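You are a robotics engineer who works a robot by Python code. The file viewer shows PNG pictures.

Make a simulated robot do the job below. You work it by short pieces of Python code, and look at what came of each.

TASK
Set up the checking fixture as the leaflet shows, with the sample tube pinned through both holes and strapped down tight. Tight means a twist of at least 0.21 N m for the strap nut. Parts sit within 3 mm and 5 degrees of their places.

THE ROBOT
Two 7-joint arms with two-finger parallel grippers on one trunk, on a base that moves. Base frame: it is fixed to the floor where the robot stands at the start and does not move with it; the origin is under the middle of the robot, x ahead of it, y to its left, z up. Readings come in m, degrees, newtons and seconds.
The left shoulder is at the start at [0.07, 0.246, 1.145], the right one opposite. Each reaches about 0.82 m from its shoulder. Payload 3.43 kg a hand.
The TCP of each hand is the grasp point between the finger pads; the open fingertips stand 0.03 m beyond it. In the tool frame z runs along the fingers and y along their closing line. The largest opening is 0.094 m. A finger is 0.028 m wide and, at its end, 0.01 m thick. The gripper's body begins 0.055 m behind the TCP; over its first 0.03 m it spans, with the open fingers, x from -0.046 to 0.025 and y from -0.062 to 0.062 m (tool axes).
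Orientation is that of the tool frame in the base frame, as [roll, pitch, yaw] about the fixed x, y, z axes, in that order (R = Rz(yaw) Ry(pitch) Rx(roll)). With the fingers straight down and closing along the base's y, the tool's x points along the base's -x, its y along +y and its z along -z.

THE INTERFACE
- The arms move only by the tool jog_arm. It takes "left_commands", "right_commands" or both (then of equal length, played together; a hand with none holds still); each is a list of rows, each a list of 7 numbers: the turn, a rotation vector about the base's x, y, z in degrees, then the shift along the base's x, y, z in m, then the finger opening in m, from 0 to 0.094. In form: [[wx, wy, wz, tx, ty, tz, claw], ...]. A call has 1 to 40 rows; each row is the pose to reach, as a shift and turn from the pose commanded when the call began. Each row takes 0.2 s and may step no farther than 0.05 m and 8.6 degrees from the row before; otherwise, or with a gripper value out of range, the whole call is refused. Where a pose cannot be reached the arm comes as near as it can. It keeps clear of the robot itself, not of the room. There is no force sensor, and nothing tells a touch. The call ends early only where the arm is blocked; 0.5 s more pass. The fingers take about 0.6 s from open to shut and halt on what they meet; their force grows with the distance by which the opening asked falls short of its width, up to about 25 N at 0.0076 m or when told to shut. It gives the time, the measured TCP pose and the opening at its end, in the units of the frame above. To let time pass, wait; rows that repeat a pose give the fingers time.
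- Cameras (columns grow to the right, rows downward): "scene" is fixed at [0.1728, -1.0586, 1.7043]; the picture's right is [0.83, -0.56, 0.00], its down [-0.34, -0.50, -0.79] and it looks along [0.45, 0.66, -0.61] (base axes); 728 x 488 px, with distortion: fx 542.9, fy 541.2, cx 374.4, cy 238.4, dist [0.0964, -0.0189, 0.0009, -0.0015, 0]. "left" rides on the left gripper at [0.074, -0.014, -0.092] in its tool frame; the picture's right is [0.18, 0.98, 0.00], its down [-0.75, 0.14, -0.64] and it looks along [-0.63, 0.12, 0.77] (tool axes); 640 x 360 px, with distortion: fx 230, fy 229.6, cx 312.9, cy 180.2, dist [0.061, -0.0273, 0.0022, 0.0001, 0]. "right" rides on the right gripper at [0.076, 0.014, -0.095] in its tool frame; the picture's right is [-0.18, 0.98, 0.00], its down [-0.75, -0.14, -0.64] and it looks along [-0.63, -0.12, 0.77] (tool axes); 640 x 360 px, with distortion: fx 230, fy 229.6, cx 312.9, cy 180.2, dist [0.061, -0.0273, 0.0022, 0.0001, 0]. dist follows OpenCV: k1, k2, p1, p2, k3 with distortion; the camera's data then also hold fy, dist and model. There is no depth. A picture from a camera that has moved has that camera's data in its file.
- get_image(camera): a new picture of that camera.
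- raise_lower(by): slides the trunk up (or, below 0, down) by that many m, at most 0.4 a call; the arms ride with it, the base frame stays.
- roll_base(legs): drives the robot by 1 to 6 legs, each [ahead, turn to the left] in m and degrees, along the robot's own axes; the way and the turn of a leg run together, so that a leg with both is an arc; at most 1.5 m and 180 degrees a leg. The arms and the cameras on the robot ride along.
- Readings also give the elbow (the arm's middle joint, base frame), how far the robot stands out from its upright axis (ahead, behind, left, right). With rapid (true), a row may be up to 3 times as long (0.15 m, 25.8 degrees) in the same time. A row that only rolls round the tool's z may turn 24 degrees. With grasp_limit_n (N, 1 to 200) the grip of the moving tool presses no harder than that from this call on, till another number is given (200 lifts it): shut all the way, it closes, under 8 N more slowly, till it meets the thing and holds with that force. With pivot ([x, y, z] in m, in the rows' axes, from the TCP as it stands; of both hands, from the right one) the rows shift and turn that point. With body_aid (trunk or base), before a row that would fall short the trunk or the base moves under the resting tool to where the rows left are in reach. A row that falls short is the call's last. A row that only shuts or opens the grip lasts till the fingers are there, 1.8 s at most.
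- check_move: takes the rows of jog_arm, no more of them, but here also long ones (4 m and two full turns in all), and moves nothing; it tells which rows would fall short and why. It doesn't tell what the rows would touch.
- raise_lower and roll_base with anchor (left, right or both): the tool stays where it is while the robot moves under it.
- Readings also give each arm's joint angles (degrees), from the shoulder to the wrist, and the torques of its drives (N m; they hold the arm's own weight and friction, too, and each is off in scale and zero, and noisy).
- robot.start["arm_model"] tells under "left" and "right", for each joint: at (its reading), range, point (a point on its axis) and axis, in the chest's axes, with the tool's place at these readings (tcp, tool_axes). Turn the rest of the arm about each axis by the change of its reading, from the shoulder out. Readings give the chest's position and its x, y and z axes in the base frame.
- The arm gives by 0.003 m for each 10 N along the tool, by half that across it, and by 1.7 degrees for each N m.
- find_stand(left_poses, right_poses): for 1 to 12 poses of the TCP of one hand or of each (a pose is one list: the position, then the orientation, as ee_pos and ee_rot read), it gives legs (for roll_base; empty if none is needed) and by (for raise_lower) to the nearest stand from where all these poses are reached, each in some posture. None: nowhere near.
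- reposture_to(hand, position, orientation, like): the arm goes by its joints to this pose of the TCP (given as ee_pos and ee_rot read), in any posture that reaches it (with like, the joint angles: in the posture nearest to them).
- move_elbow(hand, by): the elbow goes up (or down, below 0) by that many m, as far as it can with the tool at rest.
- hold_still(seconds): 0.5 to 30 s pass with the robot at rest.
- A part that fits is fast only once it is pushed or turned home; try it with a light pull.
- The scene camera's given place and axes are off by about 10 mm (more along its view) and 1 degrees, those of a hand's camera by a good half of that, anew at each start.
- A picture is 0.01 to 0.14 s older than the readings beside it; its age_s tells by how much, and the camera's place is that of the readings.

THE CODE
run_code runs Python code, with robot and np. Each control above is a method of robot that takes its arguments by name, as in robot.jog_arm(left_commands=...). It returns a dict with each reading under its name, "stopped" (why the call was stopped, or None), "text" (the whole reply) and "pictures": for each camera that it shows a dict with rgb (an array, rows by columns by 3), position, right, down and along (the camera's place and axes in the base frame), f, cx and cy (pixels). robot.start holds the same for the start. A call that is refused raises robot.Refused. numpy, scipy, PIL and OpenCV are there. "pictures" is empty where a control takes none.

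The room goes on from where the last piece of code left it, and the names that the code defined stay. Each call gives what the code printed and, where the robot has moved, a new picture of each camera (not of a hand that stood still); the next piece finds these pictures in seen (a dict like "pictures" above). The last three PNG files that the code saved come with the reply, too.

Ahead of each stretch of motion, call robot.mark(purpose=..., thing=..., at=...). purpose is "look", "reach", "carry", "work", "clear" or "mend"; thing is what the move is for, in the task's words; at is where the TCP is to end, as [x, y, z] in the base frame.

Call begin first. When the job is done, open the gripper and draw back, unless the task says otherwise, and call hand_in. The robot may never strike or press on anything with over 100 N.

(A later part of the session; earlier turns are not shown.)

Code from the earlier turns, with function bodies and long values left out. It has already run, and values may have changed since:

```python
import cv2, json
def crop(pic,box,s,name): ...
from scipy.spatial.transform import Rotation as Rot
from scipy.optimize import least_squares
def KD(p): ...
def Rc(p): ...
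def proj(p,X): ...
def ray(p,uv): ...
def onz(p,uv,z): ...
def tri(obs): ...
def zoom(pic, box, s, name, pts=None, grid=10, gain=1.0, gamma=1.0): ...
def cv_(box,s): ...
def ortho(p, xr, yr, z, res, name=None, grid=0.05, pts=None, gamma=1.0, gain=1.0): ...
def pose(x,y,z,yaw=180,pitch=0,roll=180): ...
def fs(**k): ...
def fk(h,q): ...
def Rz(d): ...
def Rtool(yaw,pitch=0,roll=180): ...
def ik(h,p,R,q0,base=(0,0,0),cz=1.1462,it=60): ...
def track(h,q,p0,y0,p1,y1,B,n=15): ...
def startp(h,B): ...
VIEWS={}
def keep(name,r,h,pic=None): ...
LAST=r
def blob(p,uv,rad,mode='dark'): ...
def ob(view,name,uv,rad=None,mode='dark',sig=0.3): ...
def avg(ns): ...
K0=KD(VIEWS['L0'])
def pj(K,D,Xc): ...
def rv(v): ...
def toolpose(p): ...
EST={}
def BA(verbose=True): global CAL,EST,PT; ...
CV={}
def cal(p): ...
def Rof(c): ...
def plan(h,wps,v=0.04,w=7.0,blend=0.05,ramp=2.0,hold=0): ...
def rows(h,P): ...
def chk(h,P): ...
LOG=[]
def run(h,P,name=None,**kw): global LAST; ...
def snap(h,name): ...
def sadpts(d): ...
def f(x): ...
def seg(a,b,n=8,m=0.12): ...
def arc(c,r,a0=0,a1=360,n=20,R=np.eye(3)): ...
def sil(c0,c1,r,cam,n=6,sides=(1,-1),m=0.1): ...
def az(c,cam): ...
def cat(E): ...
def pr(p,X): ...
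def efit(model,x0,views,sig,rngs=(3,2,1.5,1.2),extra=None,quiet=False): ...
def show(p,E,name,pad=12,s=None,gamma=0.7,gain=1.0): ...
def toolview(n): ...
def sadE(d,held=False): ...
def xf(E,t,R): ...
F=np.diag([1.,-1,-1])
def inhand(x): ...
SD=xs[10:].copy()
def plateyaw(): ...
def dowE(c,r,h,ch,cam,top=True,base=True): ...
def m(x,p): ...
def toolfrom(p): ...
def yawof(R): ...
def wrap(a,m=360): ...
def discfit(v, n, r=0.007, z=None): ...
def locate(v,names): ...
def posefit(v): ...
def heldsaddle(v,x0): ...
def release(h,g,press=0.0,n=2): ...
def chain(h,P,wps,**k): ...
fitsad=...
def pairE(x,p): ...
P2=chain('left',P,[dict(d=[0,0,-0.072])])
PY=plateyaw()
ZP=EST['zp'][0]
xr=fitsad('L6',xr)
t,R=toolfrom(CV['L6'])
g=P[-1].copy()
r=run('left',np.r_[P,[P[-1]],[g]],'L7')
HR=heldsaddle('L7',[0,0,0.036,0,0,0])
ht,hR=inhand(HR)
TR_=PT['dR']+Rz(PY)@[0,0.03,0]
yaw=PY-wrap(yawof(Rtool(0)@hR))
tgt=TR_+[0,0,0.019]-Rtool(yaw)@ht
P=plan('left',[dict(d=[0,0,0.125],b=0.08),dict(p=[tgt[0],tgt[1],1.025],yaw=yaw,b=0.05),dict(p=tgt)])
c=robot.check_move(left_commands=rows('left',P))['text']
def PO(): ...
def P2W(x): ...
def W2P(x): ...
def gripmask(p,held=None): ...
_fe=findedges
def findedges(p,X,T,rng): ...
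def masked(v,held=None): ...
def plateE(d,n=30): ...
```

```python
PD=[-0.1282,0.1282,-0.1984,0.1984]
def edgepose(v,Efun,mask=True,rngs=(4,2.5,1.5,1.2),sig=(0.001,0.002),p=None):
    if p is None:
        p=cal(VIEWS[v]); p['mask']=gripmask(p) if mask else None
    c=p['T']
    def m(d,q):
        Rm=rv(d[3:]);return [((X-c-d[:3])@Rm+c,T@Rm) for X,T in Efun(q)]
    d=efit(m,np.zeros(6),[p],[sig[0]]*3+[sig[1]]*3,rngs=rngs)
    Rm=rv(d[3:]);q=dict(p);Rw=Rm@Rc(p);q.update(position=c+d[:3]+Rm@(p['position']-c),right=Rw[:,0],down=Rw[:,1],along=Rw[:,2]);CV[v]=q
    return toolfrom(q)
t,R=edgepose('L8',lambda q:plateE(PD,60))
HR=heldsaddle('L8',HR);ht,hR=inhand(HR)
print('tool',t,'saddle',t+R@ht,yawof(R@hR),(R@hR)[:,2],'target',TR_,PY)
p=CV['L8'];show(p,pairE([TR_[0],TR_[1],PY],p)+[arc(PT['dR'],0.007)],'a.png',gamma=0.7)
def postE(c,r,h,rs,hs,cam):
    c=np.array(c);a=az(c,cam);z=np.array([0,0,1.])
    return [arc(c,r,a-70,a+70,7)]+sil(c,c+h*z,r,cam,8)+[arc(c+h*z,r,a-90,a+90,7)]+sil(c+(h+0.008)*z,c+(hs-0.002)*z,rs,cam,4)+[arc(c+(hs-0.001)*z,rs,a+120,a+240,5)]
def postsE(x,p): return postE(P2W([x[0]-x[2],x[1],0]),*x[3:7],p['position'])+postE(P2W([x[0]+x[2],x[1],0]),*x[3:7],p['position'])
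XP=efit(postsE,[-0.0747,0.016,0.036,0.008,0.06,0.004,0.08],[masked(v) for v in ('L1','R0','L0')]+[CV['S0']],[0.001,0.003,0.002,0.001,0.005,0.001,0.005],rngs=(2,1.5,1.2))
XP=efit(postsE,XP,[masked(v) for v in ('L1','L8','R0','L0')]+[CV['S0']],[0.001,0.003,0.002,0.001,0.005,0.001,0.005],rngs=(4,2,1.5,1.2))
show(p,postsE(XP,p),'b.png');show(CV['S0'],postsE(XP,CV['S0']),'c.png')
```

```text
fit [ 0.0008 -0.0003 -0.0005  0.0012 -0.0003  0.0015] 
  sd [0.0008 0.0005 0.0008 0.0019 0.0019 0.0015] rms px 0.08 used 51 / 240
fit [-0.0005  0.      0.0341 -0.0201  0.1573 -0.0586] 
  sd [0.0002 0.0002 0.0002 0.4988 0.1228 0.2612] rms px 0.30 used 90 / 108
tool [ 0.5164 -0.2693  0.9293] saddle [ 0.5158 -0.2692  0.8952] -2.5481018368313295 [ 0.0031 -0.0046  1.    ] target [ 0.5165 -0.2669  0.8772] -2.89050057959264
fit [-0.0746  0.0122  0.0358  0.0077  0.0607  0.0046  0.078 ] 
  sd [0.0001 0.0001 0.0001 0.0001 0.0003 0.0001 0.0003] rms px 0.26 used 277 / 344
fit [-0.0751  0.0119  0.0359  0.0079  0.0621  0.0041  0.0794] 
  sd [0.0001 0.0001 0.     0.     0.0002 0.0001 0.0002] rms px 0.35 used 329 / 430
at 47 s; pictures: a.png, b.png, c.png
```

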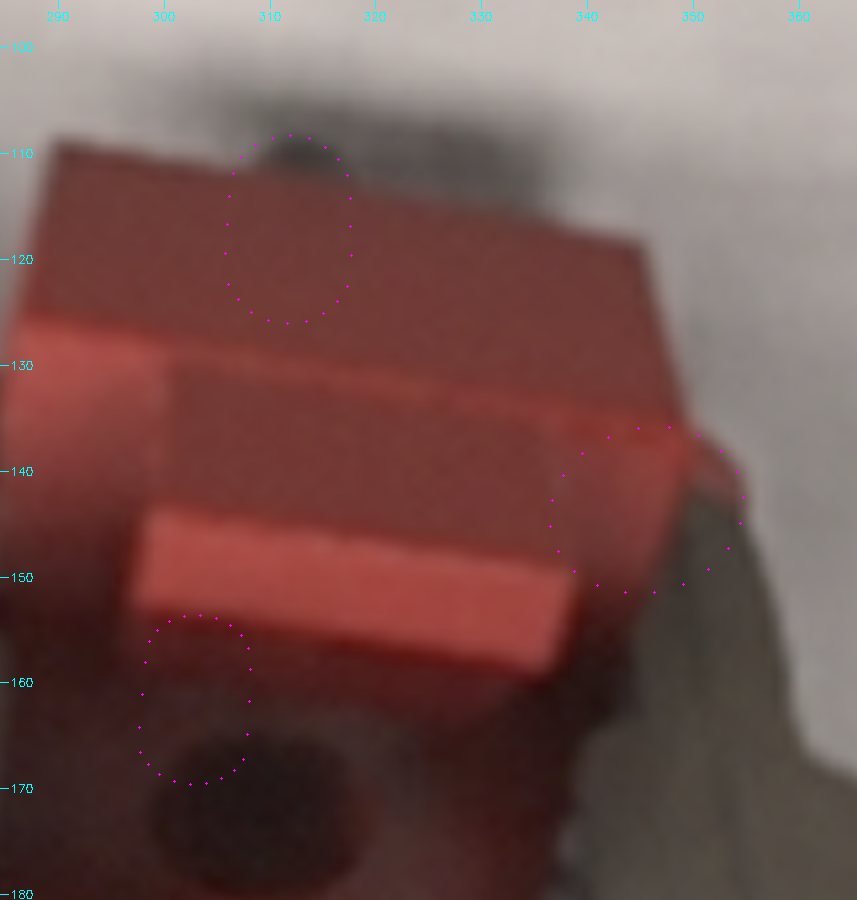

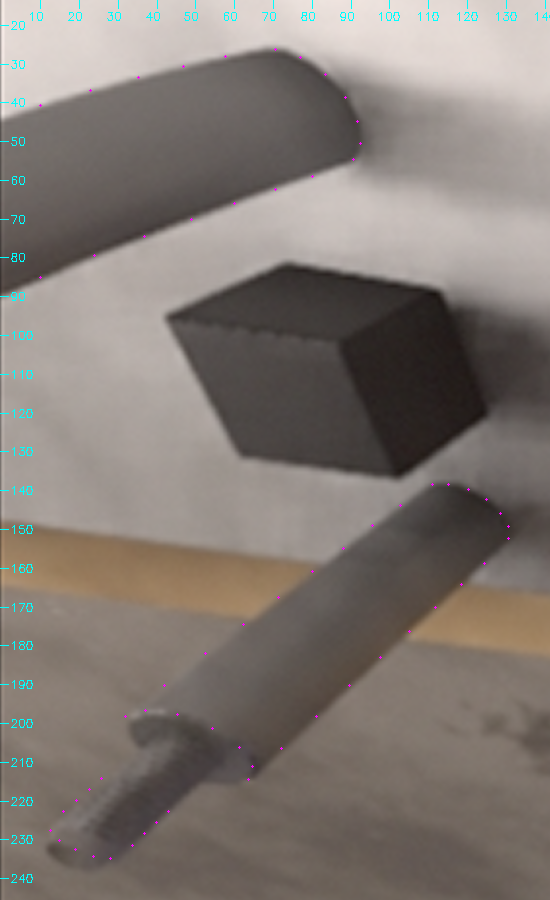

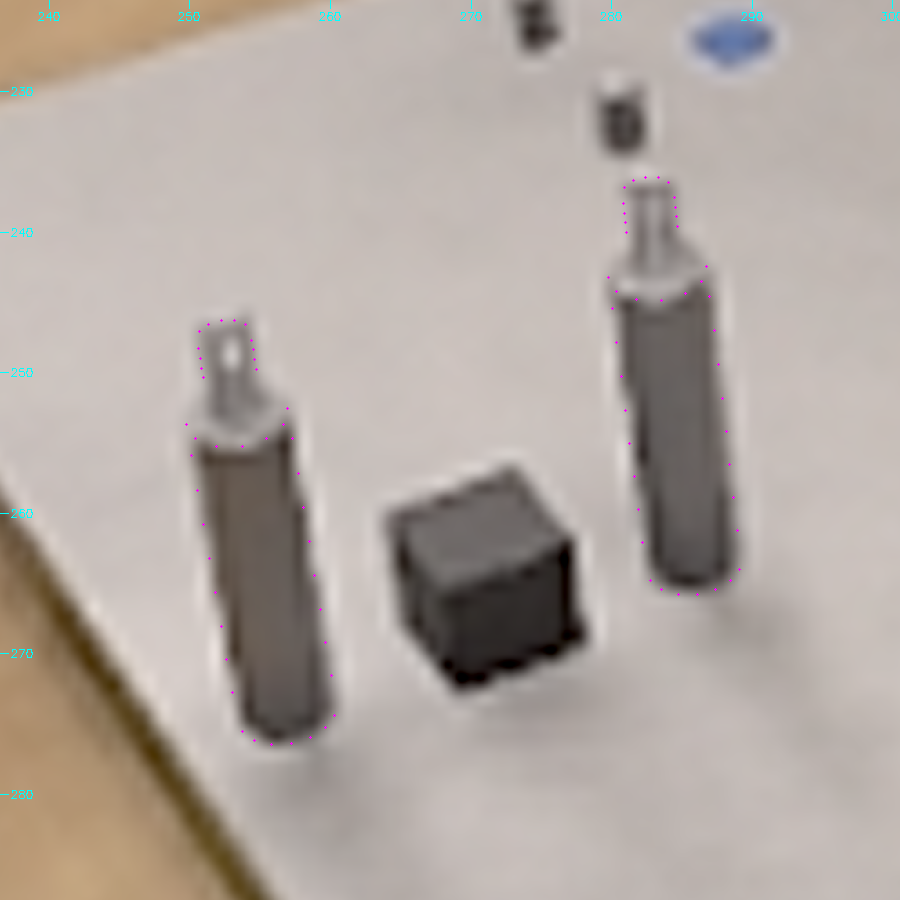

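```python
P=plan('left',[dict(d=[0.0006,0.0019,-0.003],dyaw=-0.3,tilt=[-0.2,-0.1],b=0.0015),dict(d=[0,0,-0.0172])],v=0.005,ramp=1.5)
run('left',P,'L9')
t,R=edgepose('L9',lambda q:plateE(PD,60)+postsE(XP,q)[:3]+postsE(XP,q)[7:10])
h2=heldsaddle('L9',HR);a,b=inhand(h2)
print('tool',t,'saddle',t+R@a,yawof(R@b),(R@b)[:,2],'ZP',ZP,TR_)
```

```text
t 48.9 cmd [ 0.5177 -0.265   0.9101 -2.9428 -0.2    -0.1     0.    ] err mm [-0.7 -1.1  1. ] rot [ 0.32  0.39 -0.06] w 0.0355
  q [94.8, -14.2, 82.6, 94.9, -56.1, -97.5, -62.6] tq [11.93, 1.13, 6.32, -1.57, -0.42, -0.35, -0.05] el [0.4929, 0.0633, 1.1477]
code30:23: RuntimeWarning: invalid value encountered in cast
  u=np.clip(np.round(e).astype(int),0,[639,359]);w=w*(p['mask'][u[:,1],u[:,0]]==0)
fit [-0.0003  0.0002  0.0001 -0.0009  0.0008  0.0003] 
  sd [0.0001 0.0001 0.0001 0.0012 0.0011 0.001 ] rms px 0.14 used 89 / 286
fit [-0.0007 -0.      0.0341  0.0518  0.2683 -0.1281] 
  sd [0.0001 0.0002 0.0002 0.4502 0.1176 0.2426] rms px 0.28 used 105 / 108
tool [ 0.5168 -0.267   0.9111] saddle [ 0.5159 -0.2669  0.8769] -3.0968753828139723 [ 0.0103 -0.003   0.9999] ZP 0.8771791140879156 [ 0.5165 -0.2669  0.8772]
at 49 s; pictures: scene, left
```

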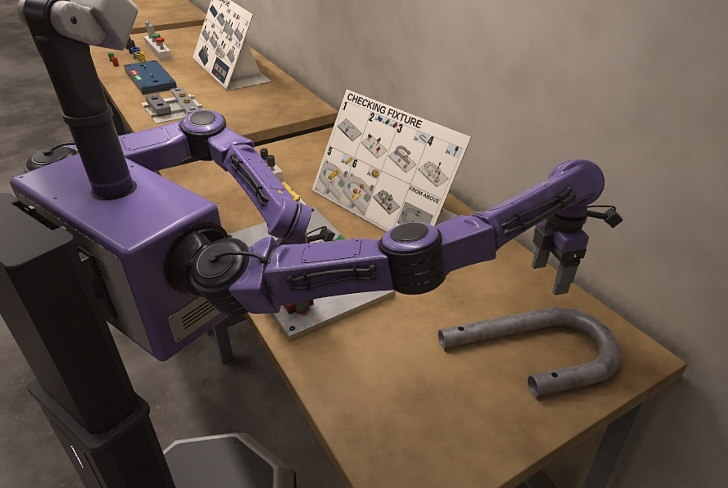

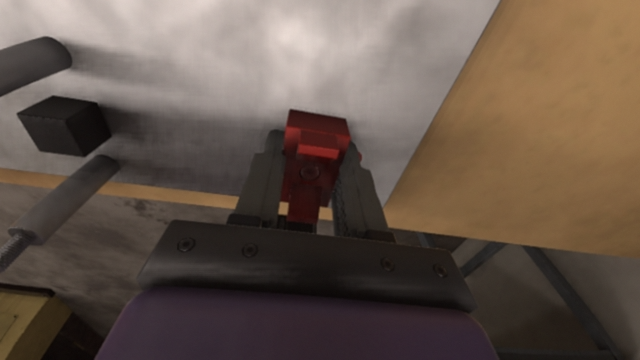

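```python
zoom(VIEWS['L2'],(0,140,200,290),6,'a.png',gamma=0.6)
zoom(VIEWS['L3'],(0,190,180,360),6,'b.png',gamma=0.6)
zoom(VIEWS['S0'],(232,140,312,220),13,'c.png',gamma=0.8)
CV['L3']=cal(VIEWS['L3'])
```

```text
at 49 s; pictures: a.png, b.png, c.png
```

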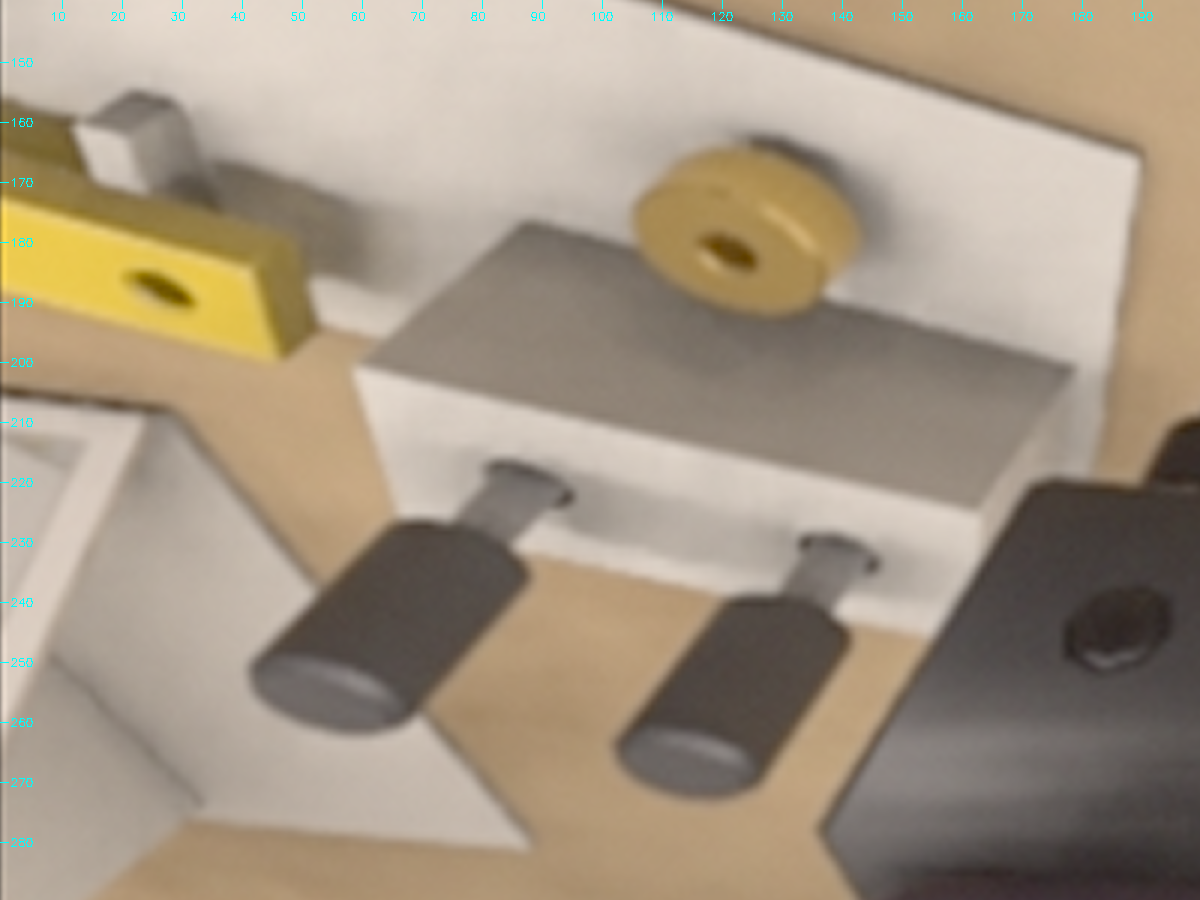

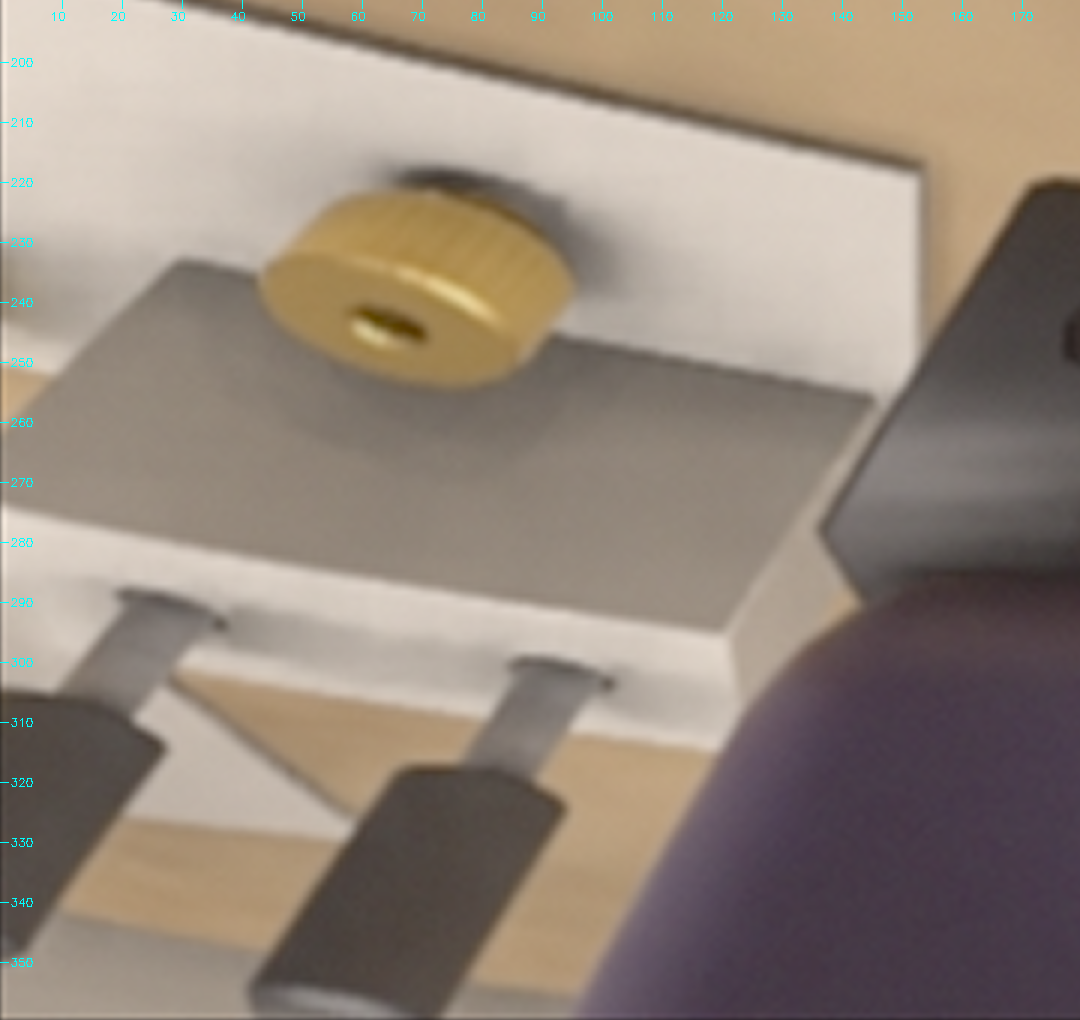

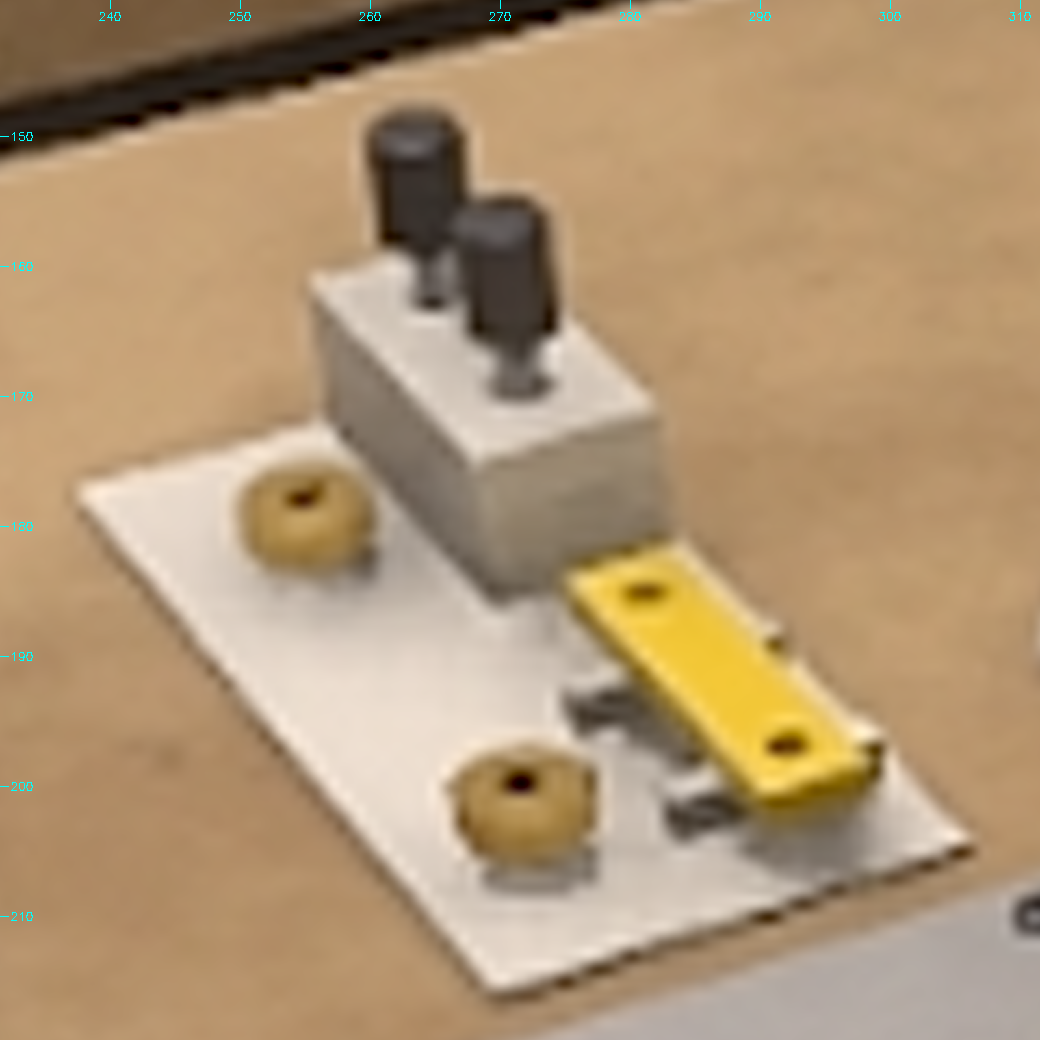

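```python
Za=cv_((0,140),6);Zb=cv_((0,190),6);Zc=cv_((232,140),13)
for n,o in dict(topA=[(CV['L2'],Za(328,692)),(CV['S0'],Zc(498,220))],topB=[(CV['L2'],Za(690,763)),(CV['S0'],Zc(415,132))],
  holeA=[(CV['L2'],Za(528,485)),(CV['S0'],Zc(522,382)),(CV['L3'],Zb(172,612))],holeB=[(CV['L2'],Za(838,555)),(CV['S0'],Zc(435,295)),(CV['L3'],Zb(560,677))],
  blockb=[(CV['L2'],Za(528,221)),(CV['S0'],Zc(497,606)),(CV['L3'],Zb(183,260))],tray=[(CV['L2'],Za(1140,157)),(CV['S0'],Zc(76,493)),(CV['L3'],Zb(920,170))]).items(): print(n,*tri(o))
def knobE(top,ax,r,hk,cam,rs=None,ls=None):
    top=np.array(top);ax=np.array(ax)/np.linalg.norm(ax);R=Rot.align_vectors([ax],[[0,0,1]])[0].as_matrix() if ax[2]>0 else Rot.align_vectors([ax],[[0,0,-1]])[0].as_matrix()@F
    d=R.T@(cam-top);a=np.degrees(np.arctan2(d[1],d[0]));b=top-ax*hk
    E=sil(top-ax*0.002,b,r,cam,8)+[arc(top-ax*0.0008,r-0.0003,a+115,a+245,9,R),arc(b,r,a-65,a+65,9,R)]
    return E
XA=efit(lambda x,p:knobE(x[:3],[0,0,1],x[3],x[4],p['position']),[*tri([(CV['L2'],Za(328,692)),(CV['S0'],Zc(498,220))])[0],0.009,0.028],[CV['L2'],CV['L1'],CV['S0']],[0.002,0.002,0.002,0.002,0.004])
XB=efit(lambda x,p:knobE(x[:3],[0,0,1],x[3],x[4],p['position']),[*tri([(CV['L2'],Za(690,763)),(CV['S0'],Zc(415,132))])[0],0.009,0.028],[CV['L2'],CV['L1'],CV['L3']],[0.002,0.002,0.002,0.002,0.004])
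p=CV['L2'];show(p,knobE(XA[:3],[0,0,1],*XA[3:],p['position'])+knobE(XB[:3],[0,0,1],*XB[3:],p['position']),'a.png')
for n in ('nut1','nut2','strap1','strap2'):print(n,PT[n])
```

```text
topA [0.7141 0.2545 0.9427] [array([-0. ,  0.2]), array([-0. ,  0.1])]
topB [0.7176 0.3032 0.9422] [array([-0.,  0.]), array([-0.,  0.])]
holeA [0.7147 0.2548 0.9014] [array([-0.2,  0.6]), array([-0.1,  0.1]), array([ 0.2, -0.5])]
holeB [0.717  0.3033 0.9012] [array([-0.2,  0.3]), array([-0. , -0.1]), array([ 0.3, -0.8])]
blockb [0.693  0.2331 0.8616] [array([-0.1,  0.4]), array([-0. , -0.1]), array([ 0.1, -0.6])]
tray [0.6371 0.3348 0.8595] [array([-0.1,  0.1]), array([ 0. , -0.1]), array([ 0.1, -0.4])]
fit [0.7148 0.2543 0.9442 0.0105 0.0279] 
  sd [0.0002 0.0001 0.0002 0.0001 0.0002] rms px 0.25 used 102 / 102
fit [0.7177 0.3032 0.943  0.0106 0.0259] 
  sd [0.0003 0.0001 0.0003 0.0001 0.0003] rms px 0.32 used 89 / 102
nut1 [0.6554 0.1406 0.8769]
nut2 [0.6694 0.2771 0.8758]
strap1 [0.7058 0.1154 0.8821]
strap2 [0.7097 0.1876 0.8821]
at 49 s; pictures: a.png
```

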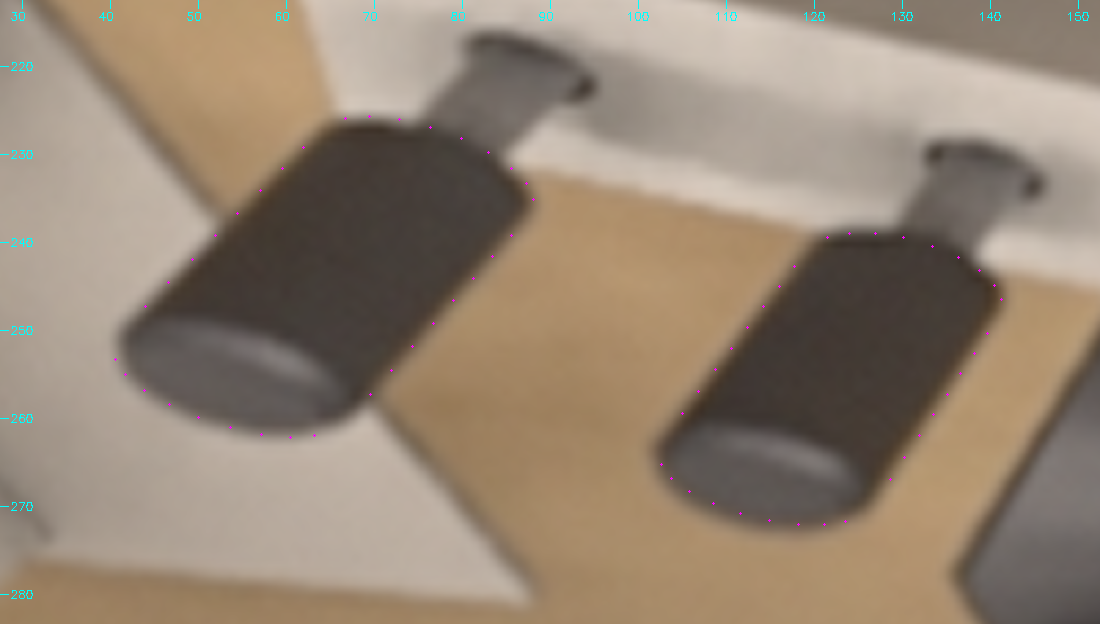

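```python
P=release('left',0.06,n=2)
P=chain('left',P,[dict(d=[0,0,0.125],b=0.05),dict(p=[0.7145,0.2545,1.015],yaw=87,tilt=[0,0],g=0.05)],w=8,ramp=1.5)
c=robot.check_move(left_commands=rows('left',P))['text'];print(len(P),c)
if 'every row' in c:
    robot.mark(purpose='clear',thing='red saddle',at=[0.7145,0.2545,1.015])
    run('left',P,'L10')
# tube model: origin at the bend's centre, +u along the legs, +v towards the long leg
def tubeE(t,R,d,cam,holes=True):
    Rb,r,uL,uS,eL,eS,rh=d;E=[];W=lambda x:np.array(x)@R.T+t
    E+=sil(W([0,Rb,0]),W([eL,Rb,0]),r,cam,16,m=0.03)+sil(W([0,-Rb,0]),W([eS,-Rb,0]),r,cam,9,m=0.03)
    for a in np.radians(np.arange(96,266,12)):
        c=np.array([np.cos(a),np.sin(a),0])*Rb;tg=np.array([-np.sin(a),np.cos(a),0])*0.001
        E+=sil(W(c-tg),W(c+tg),r,cam,1,m=0.5)
    for u,v,e in ((uL,Rb,eL),(uS,-Rb,eS)):
        th=np.linspace(0,2*np.pi,12,endpoint=False);y=rh*np.sin(th)
        if holes:E+=[(W(np.c_[u+rh*np.cos(th),v+y,np.sqrt(r*r-y*y)]),np.c_[-np.sin(th),np.cos(th),0*th]@R.T)]
        cc=R.T@(cam-W([e,v,0]));a=np.arctan2(cc[2],cc[1])+np.linspace(-0.9,0.9,7)
        E+=[(W(np.c_[np.full(7,e),v+r*np.cos(a),r*np.sin(a)]),np.c_[0*a,-np.sin(a),np.cos(a)]@R.T)]
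    return E
def Rtube(yaw): return Rz(yaw)
ob('R7','tubeS',(478.7,111.7),sig=0.4);ob('R7','tubeL',(337,212.7),sig=0.5)
BA(False);PY=plateyaw();ZP=EST['zp'][0];print(PT['tubeL'],PT['tubeS'])
TD=np.array([0.075,0.019,0.199,0.0795,0.234,0.1145,0.005])
def tubem(t,yaw,d,p,Rx=np.eye(3)):
    d=np.array(d);d2=d.copy();d2[0]=-d[0]   # the long leg is on the right when facing along the legs
    return tubeE(np.array(t),Rx@Rz(yaw),d2,p['position'])
```

```text
21 every row is in reach
t 54.3 cmd [ 0.7145  0.2545  1.015  87.      0.      0.      0.05  ] err mm [-0.1 -1.7 -2.5] rot [ 0.   0.  -0.2] w 0.0501
  q [105.7, 38.4, 76.2, 70.1, -41.4, -110.4, -44.8] tq [17.56, -1.89, 6.89, -2.03, 0.07, -0.06, -0.06] el [0.3827, 0.2989, 1.1965]
cost 42.59880433156721 n 134
mleft [ 0.0025 -0.0033 -0.0156 -0.0038 -0.0021  0.0029] [0.0004 0.0009 0.0012 0.002  0.0017 0.0016]
mright [ 0.0002  0.0018  0.0118 -0.0039 -0.0026 -0.0013] [0.0003 0.0009 0.0011 0.0023 0.0018 0.0016]
scene [-0.0052  0.0083 -0.0017  0.0088  0.0092  0.0039] [0.0041 0.0039 0.0025 0.0029 0.003  0.0026]
tip [0.0132 0.001  0.0299 0.0007] [0.0002 0.0006 0.001  0.0006]
scr [ 0.0242 -0.0624  0.0391  0.0215 -0.0215 -0.0393] [0.0009 0.0013 0.0008 0.0005 0.0004 0.0006]
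zp [0.877  0.8775] [0.0014 0.0014]
b0 [ 0.0011  0.0004 -0.0008] [0.0011 0.0014 0.002 ]
[ 0.746  -0.5311  0.8938] [ 0.8094 -0.7118  0.8944]
at 54 s; pictures: scene, left
```

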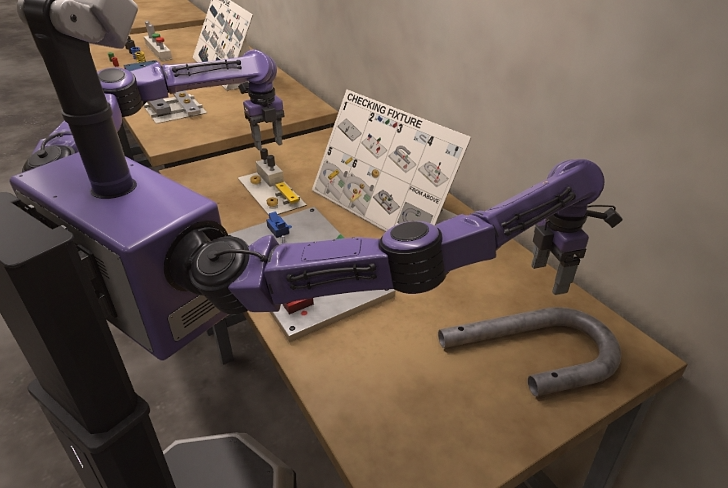

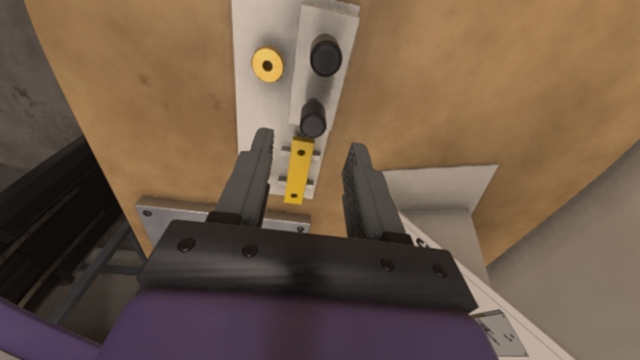

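```python
def tubeE(t,R,d,cam,holes=True,ends=True):
    Rb,r,uL,uS,eL,eS,rh=d;E=[];W=lambda x:np.array(x)@R.T+t
    E+=sil(W([0,-Rb,0]),W([eL,-Rb,0]),r,cam,16,m=0.03)+sil(W([0,Rb,0]),W([eS,Rb,0]),r,cam,9,m=0.03)
    for a in np.radians(np.arange(96,266,12)):
        c=np.array([np.cos(a),np.sin(a),0])*Rb;tg=np.array([-np.sin(a),np.cos(a),0])*0.001
        E+=sil(W(c-tg),W(c+tg),r,cam,1,m=0.5)
    for u,v,e in ((uL,-Rb,eL),(uS,Rb,eS)):
        th=np.linspace(0,2*np.pi,12,endpoint=False);y=rh*np.sin(th)
        if holes:E+=[(W(np.c_[u+rh*np.cos(th),v+y,np.sqrt(r*r-y*y)]),np.c_[-np.sin(th),np.cos(th),0*th]@R.T)]
        cc=R.T@(cam-W([e,v,0]));a=np.arctan2(cc[2],cc[1])+np.linspace(-0.9,0.9,7)
        if ends:E+=[(W(np.c_[np.full(7,e),v+r*np.cos(a),r*np.sin(a)]),np.c_[0*a,-np.sin(a),np.cos(a)]@R.T)]
    return E
snap('right','R8')
print(CV['R8']['T'],CV['R7']['position'],CV['R8']['position'],LAST['chest position'],LAST['right_joint torques'])
c0=PT['tubeL']-Rz(160.6)@[0.199,-0.075,0.019]
mt=lambda x,p:tubeE(x[:3],Rz(x[3]),x[4:],p['position'])
XT=efit(mt,[*c0,160.6,*TD],[masked('R7'),masked('R2'),CV['S0'],masked('R1')],[0.003,0.003,0.002,2,0.001,0.001,0.003,0.003,0.005,0.005,0.001],rngs=(4,3,2,1.5))
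TD=XT[4:].copy()
show(CV['R7'],mt(XT,CV['R7']),'a.png');show(CV['S0'],mt(XT,CV['S0']),'b.png')
X8=efit(lambda x,p:tubeE(x[:3],Rz(x[3]),TD,p['position']),XT[:4],[masked('R8')],[0.003,0.003,0.002,2])
```

```text
[ 0.9105 -0.5898  1.0212] [ 0.9704 -0.6241  1.1076] [ 0.9699 -0.6241  1.108 ] [0.2109, -0.1798, 1.1327] [12.1, -8.22, 6.92, -1.41, 0.07, 0.0, 0.01]
fit [  0.9093  -0.6674   0.8761 160.6008   0.0752   0.0187   0.2001   0.0796   0.2409   0.1199   0.0055] 
  sd [0.0003 0.0001 0.0001 0.0524 0.0001 0.0001 0.0004 0.0003 0.0005 0.0003 0.0001] rms px 0.38 used 295 / 472
fit [  0.9094  -0.6677   0.8762 160.4569] 
  sd [0.0002 0.0002 0.0002 0.0699] rms px 0.26 used 64 / 118
at 54 s; pictures: a.png, b.png
```

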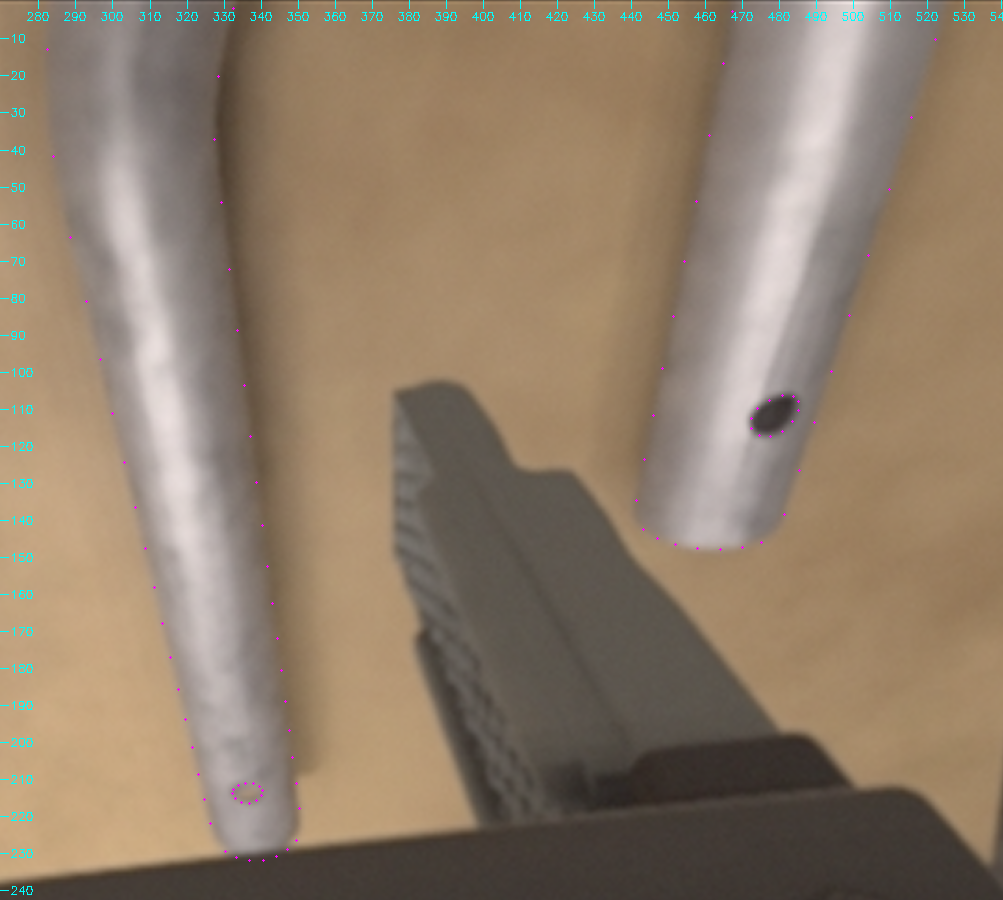

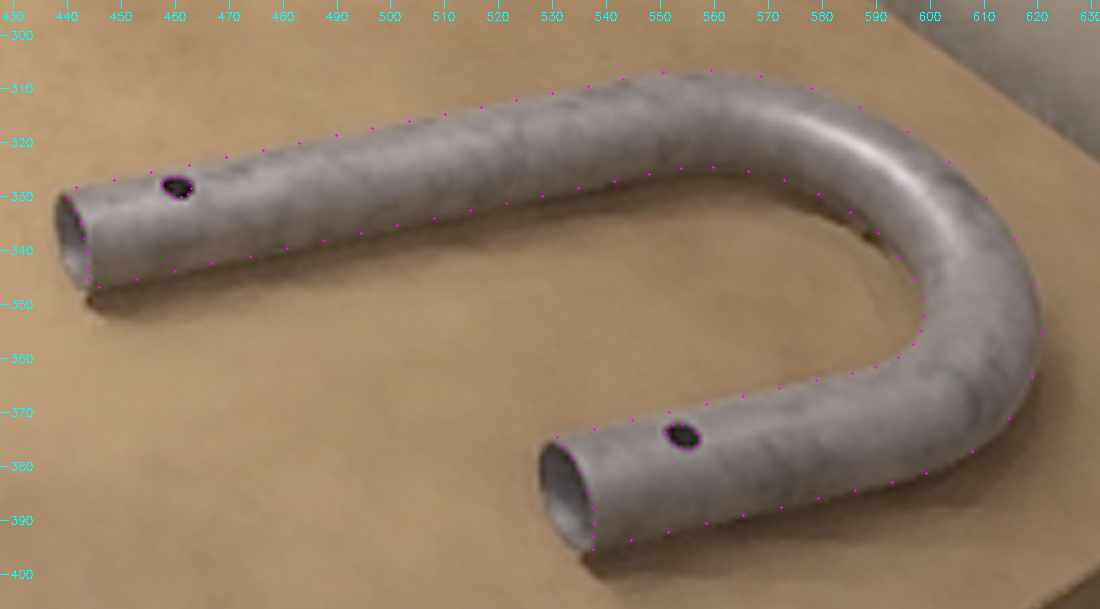

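```python
TD=np.array([0.075,0.0188,0.2,0.08,0.24,0.12,0.0055])
gp=X8[:3]+Rz(160.55)@[0.028,-0.075,0];gp[2]=0.891;print(gp)
robot.mark(purpose='reach',thing='sample tube',at=[float(a) for a in gp])
P=plan('right',[dict(p=gp+[0,0,0.05],yaw=-19.45),dict(p=gp)],v=0.03)
g=P[-1].copy();g[6]=0.0
r=run('right',np.r_[P,[P[-1]],[g]],'R9')
if 0.033<r['right_grip_width']<0.04:
    robot.mark(purpose='carry',thing='sample tube',at=[0.526,-0.095,0.935])
    run('right',plan('right',[dict(d=[0,0,0.05])],v=0.015),'R10');snap('scene','S3')
    zoom(VIEWS['S3'],(420,240,650,410),5,'a.png',pts=pr(CV['S0'],cat(tubeE(XT[:3]+[0,0,0.05],Rz(XT[3]),TD,CV['S0']['position']))[0]))
```

```text
[ 0.908  -0.5877  0.891 ]
t 56.9 cmd [  0.908   -0.5877   0.891  -19.45     0.       0.       0.    ] err mm [-1.  -0.8  0.9] rot [0.03 0.09 0.05] w 0.0363
  q [96.1, 62.8, 67.7, 50.2, 74.7, 94.5, -5.7] tq [12.26, -1.66, 7.16, -2.82, -0.24, -0.04, 0.03] el [0.5764, -0.5755, 1.1399]
t 58.5 cmd [  0.908   -0.5877   0.941  -19.45     0.       0.       0.    ] err mm [ 0.8 -0.4 -0.5] rot [0.22 0.03 0.05] w 0.0378
  q [103.4, 63.3, 66.0, 51.2, 70.9, 101.7, -8.3] tq [14.13, -6.11, 8.75, -1.51, -0.03, -0.03, 0.01] el [0.575, -0.5803, 1.1566]
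at 59 s; pictures: scene, right, a.png
```

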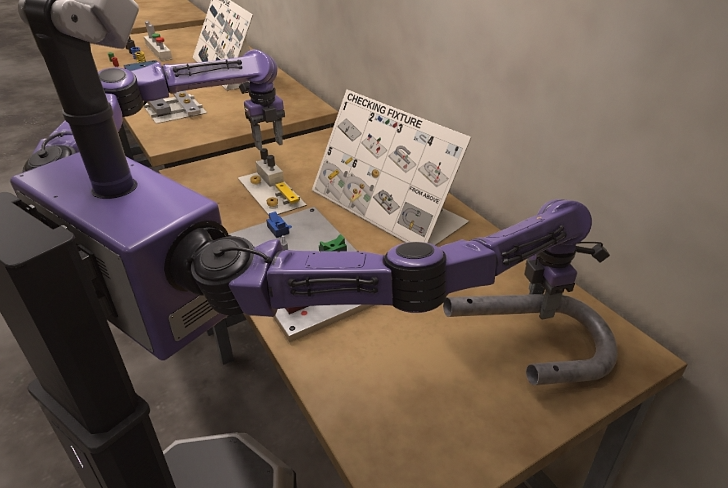

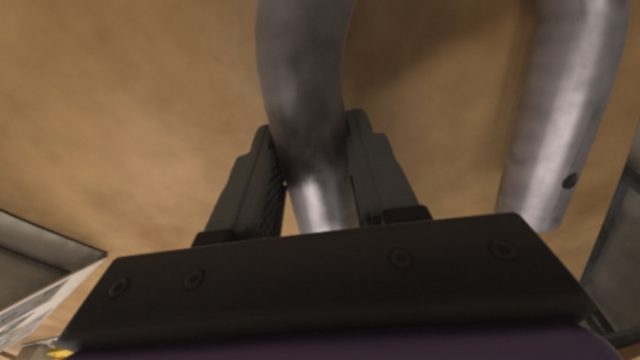

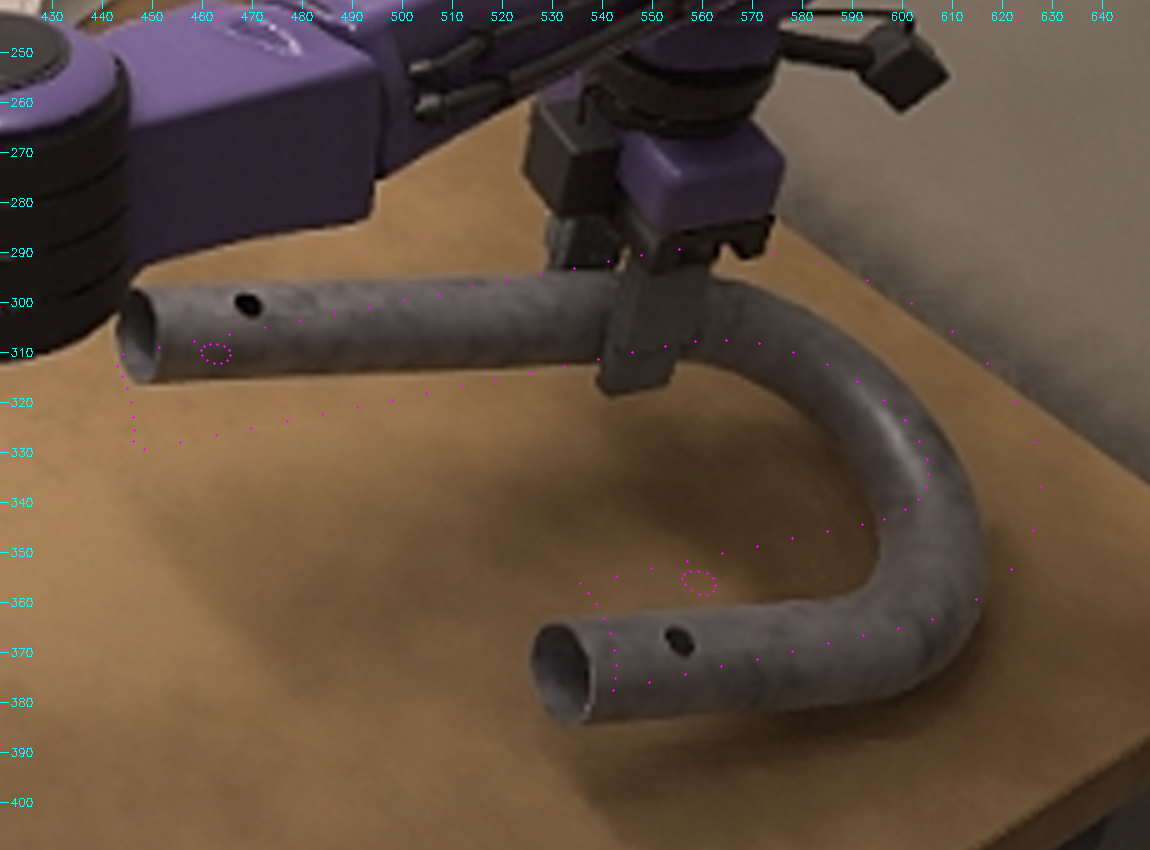

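```python
def Rt(x): return Rz(x[3])@Rot.from_euler('xy',[x[4],x[5]],degrees=True).as_matrix()
# rough pose from holes and ends
S3=CV['S3'];R10=masked('R10');Z=cv_((420,240),5)
def f(x):
    R=Rt(x);W=lambda q:np.array(q)@R.T+x[:3]
    return np.r_[(pr(S3,W([[0.2,-0.075,0.019],[0.08,0.075,0.019],[0.24,-0.075,0],[0.12,0.075,0]]))-[Z(248,305),Z(680,641),Z(138,335),Z(563,673)]).ravel(),pr(R10,W([0.08,0.075,0.019]))[0]-[569.5,181],(W([0.028,-0.075,0])-[0.908,-0.588,0.922])/0.005]
s=least_squares(f,[*XT[:3],160.6,-14,-10],x_scale=[1,1,1,500,500,500]);print(s.x,s.fun.round(1))
X10=efit(lambda x,p:tubeE(x[:3],Rt(x),TD,p['position']),s.x,[S3,R10],[0.003]*3+[2]*3)
def axis(n=200):
    a=np.radians(np.linspace(-90,-270,60))
    return np.r_[np.c_[np.linspace(0.24,0,40),np.full(40,-0.075),np.zeros(40)],np.c_[0.075*np.cos(a),0.075*np.sin(a),0*a],np.c_[np.linspace(0,0.12,20),np.full(20,0.075),np.zeros(20)]]
W=axis()@Rt(X10).T+X10[:3];i=W[:,2].argmin();print('lowest axis point',axis()[i],W[i],'grip pt',Rt(X10)@[0.028,-0.075,0]+X10[:3],R10['T'])
show(S3,tubeE(X10[:3],Rt(X10),TD,S3['position']),'a.png')
zoom(VIEWS['R9'],(200,0,640,260),3,'b.png',gamma=0.6,grid=20);zoom(VIEWS['R10'],(200,0,640,260),3,'c.png',gamma=0.6,grid=20,pts=pr(R10,cat(tubeE(X10[:3],Rt(X10),TD,R10['position']))[0]))
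for h,c,r in LOG:
    if h=='right':print(c[:4],r['right_joint angles'],r['right_joint torques'])
```

```text
[  0.9062  -0.665    0.8983 160.5714 -13.7842 -11.5539] [-0.2 -0.3 -0.3 -0.1 -0.5 -0.1 -0.8 -0.1  0.3 -0.5 -0.  -0.1 -0.1]
fit [  0.9066  -0.6656   0.8994 160.4539 -13.6601 -11.2343] 
  sd [0.0001 0.0001 0.0002 0.0808 0.1268 0.0695] rms px 0.26 used 147 / 236
lowest axis point [-0.0479  0.0577 -0.    ] [ 0.9296 -0.7332  0.8767] grip pt [ 0.9084 -0.5888  0.9222] [ 0.9085 -0.5885  0.9408]
[  0.955  -0.418   0.965 139.4  ] [103.1, 40.6, 59.8, 43.0, 81.8, 100.0, -154.1] [15.14, -3.98, 6.17, -2.98, 0.07, 0.08, 0.01]
[  0.9544  -0.4184   0.894  137.4   ] [94.7, 39.9, 62.0, 41.1, 84.3, 91.6, -149.3] [15.12, -1.88, 5.5, -2.87, -0.01, 0.0, 0.0]
[  0.706  -0.157   0.982 177.2  ] [111.8, 39.3, 69.8, 106.0, 75.6, 95.9, -125.8] [12.43, -1.95, 10.3, -2.14, 0.16, -0.06, 0.02]
[  0.6743  -0.1549   0.9301 177.2175] [106.7, 39.3, 67.9, 111.8, 71.8, 89.4, -116.7] [12.04, -0.47, 9.75, -0.89, 0.03, -0.05, 0.05]
[  0.674   -0.1548   0.9131 177.5175] [105.1, 38.8, 67.0, 111.5, 70.7, 87.5, -116.0] [11.73, -0.71, 9.63, -0.52, 0.28, -0.07, 0.0]
[  0.911  -0.589   1.02  -19.4  ] [111.4, 60.2, 64.3, 46.6, 65.3, 113.0, -15.7] [12.3, -6.77, 7.02, -1.15, 0.0, -0.07, 0.04]
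[  0.908   -0.5877   0.891  -19.45  ] [96.1, 62.8, 67.7, 50.2, 74.7, 94.5, -5.7] [12.26, -1.66, 7.16, -2.82, -0.24, -0.04, 0.03]
[  0.908   -0.5877   0.941  -19.45  ] [103.4, 63.3, 66.0, 51.2, 70.9, 101.7, -8.3] [14.13, -6.11, 8.75, -1.51, -0.03, -0.03, 0.01]
at 59 s; pictures: a.png, b.png, c.png
```

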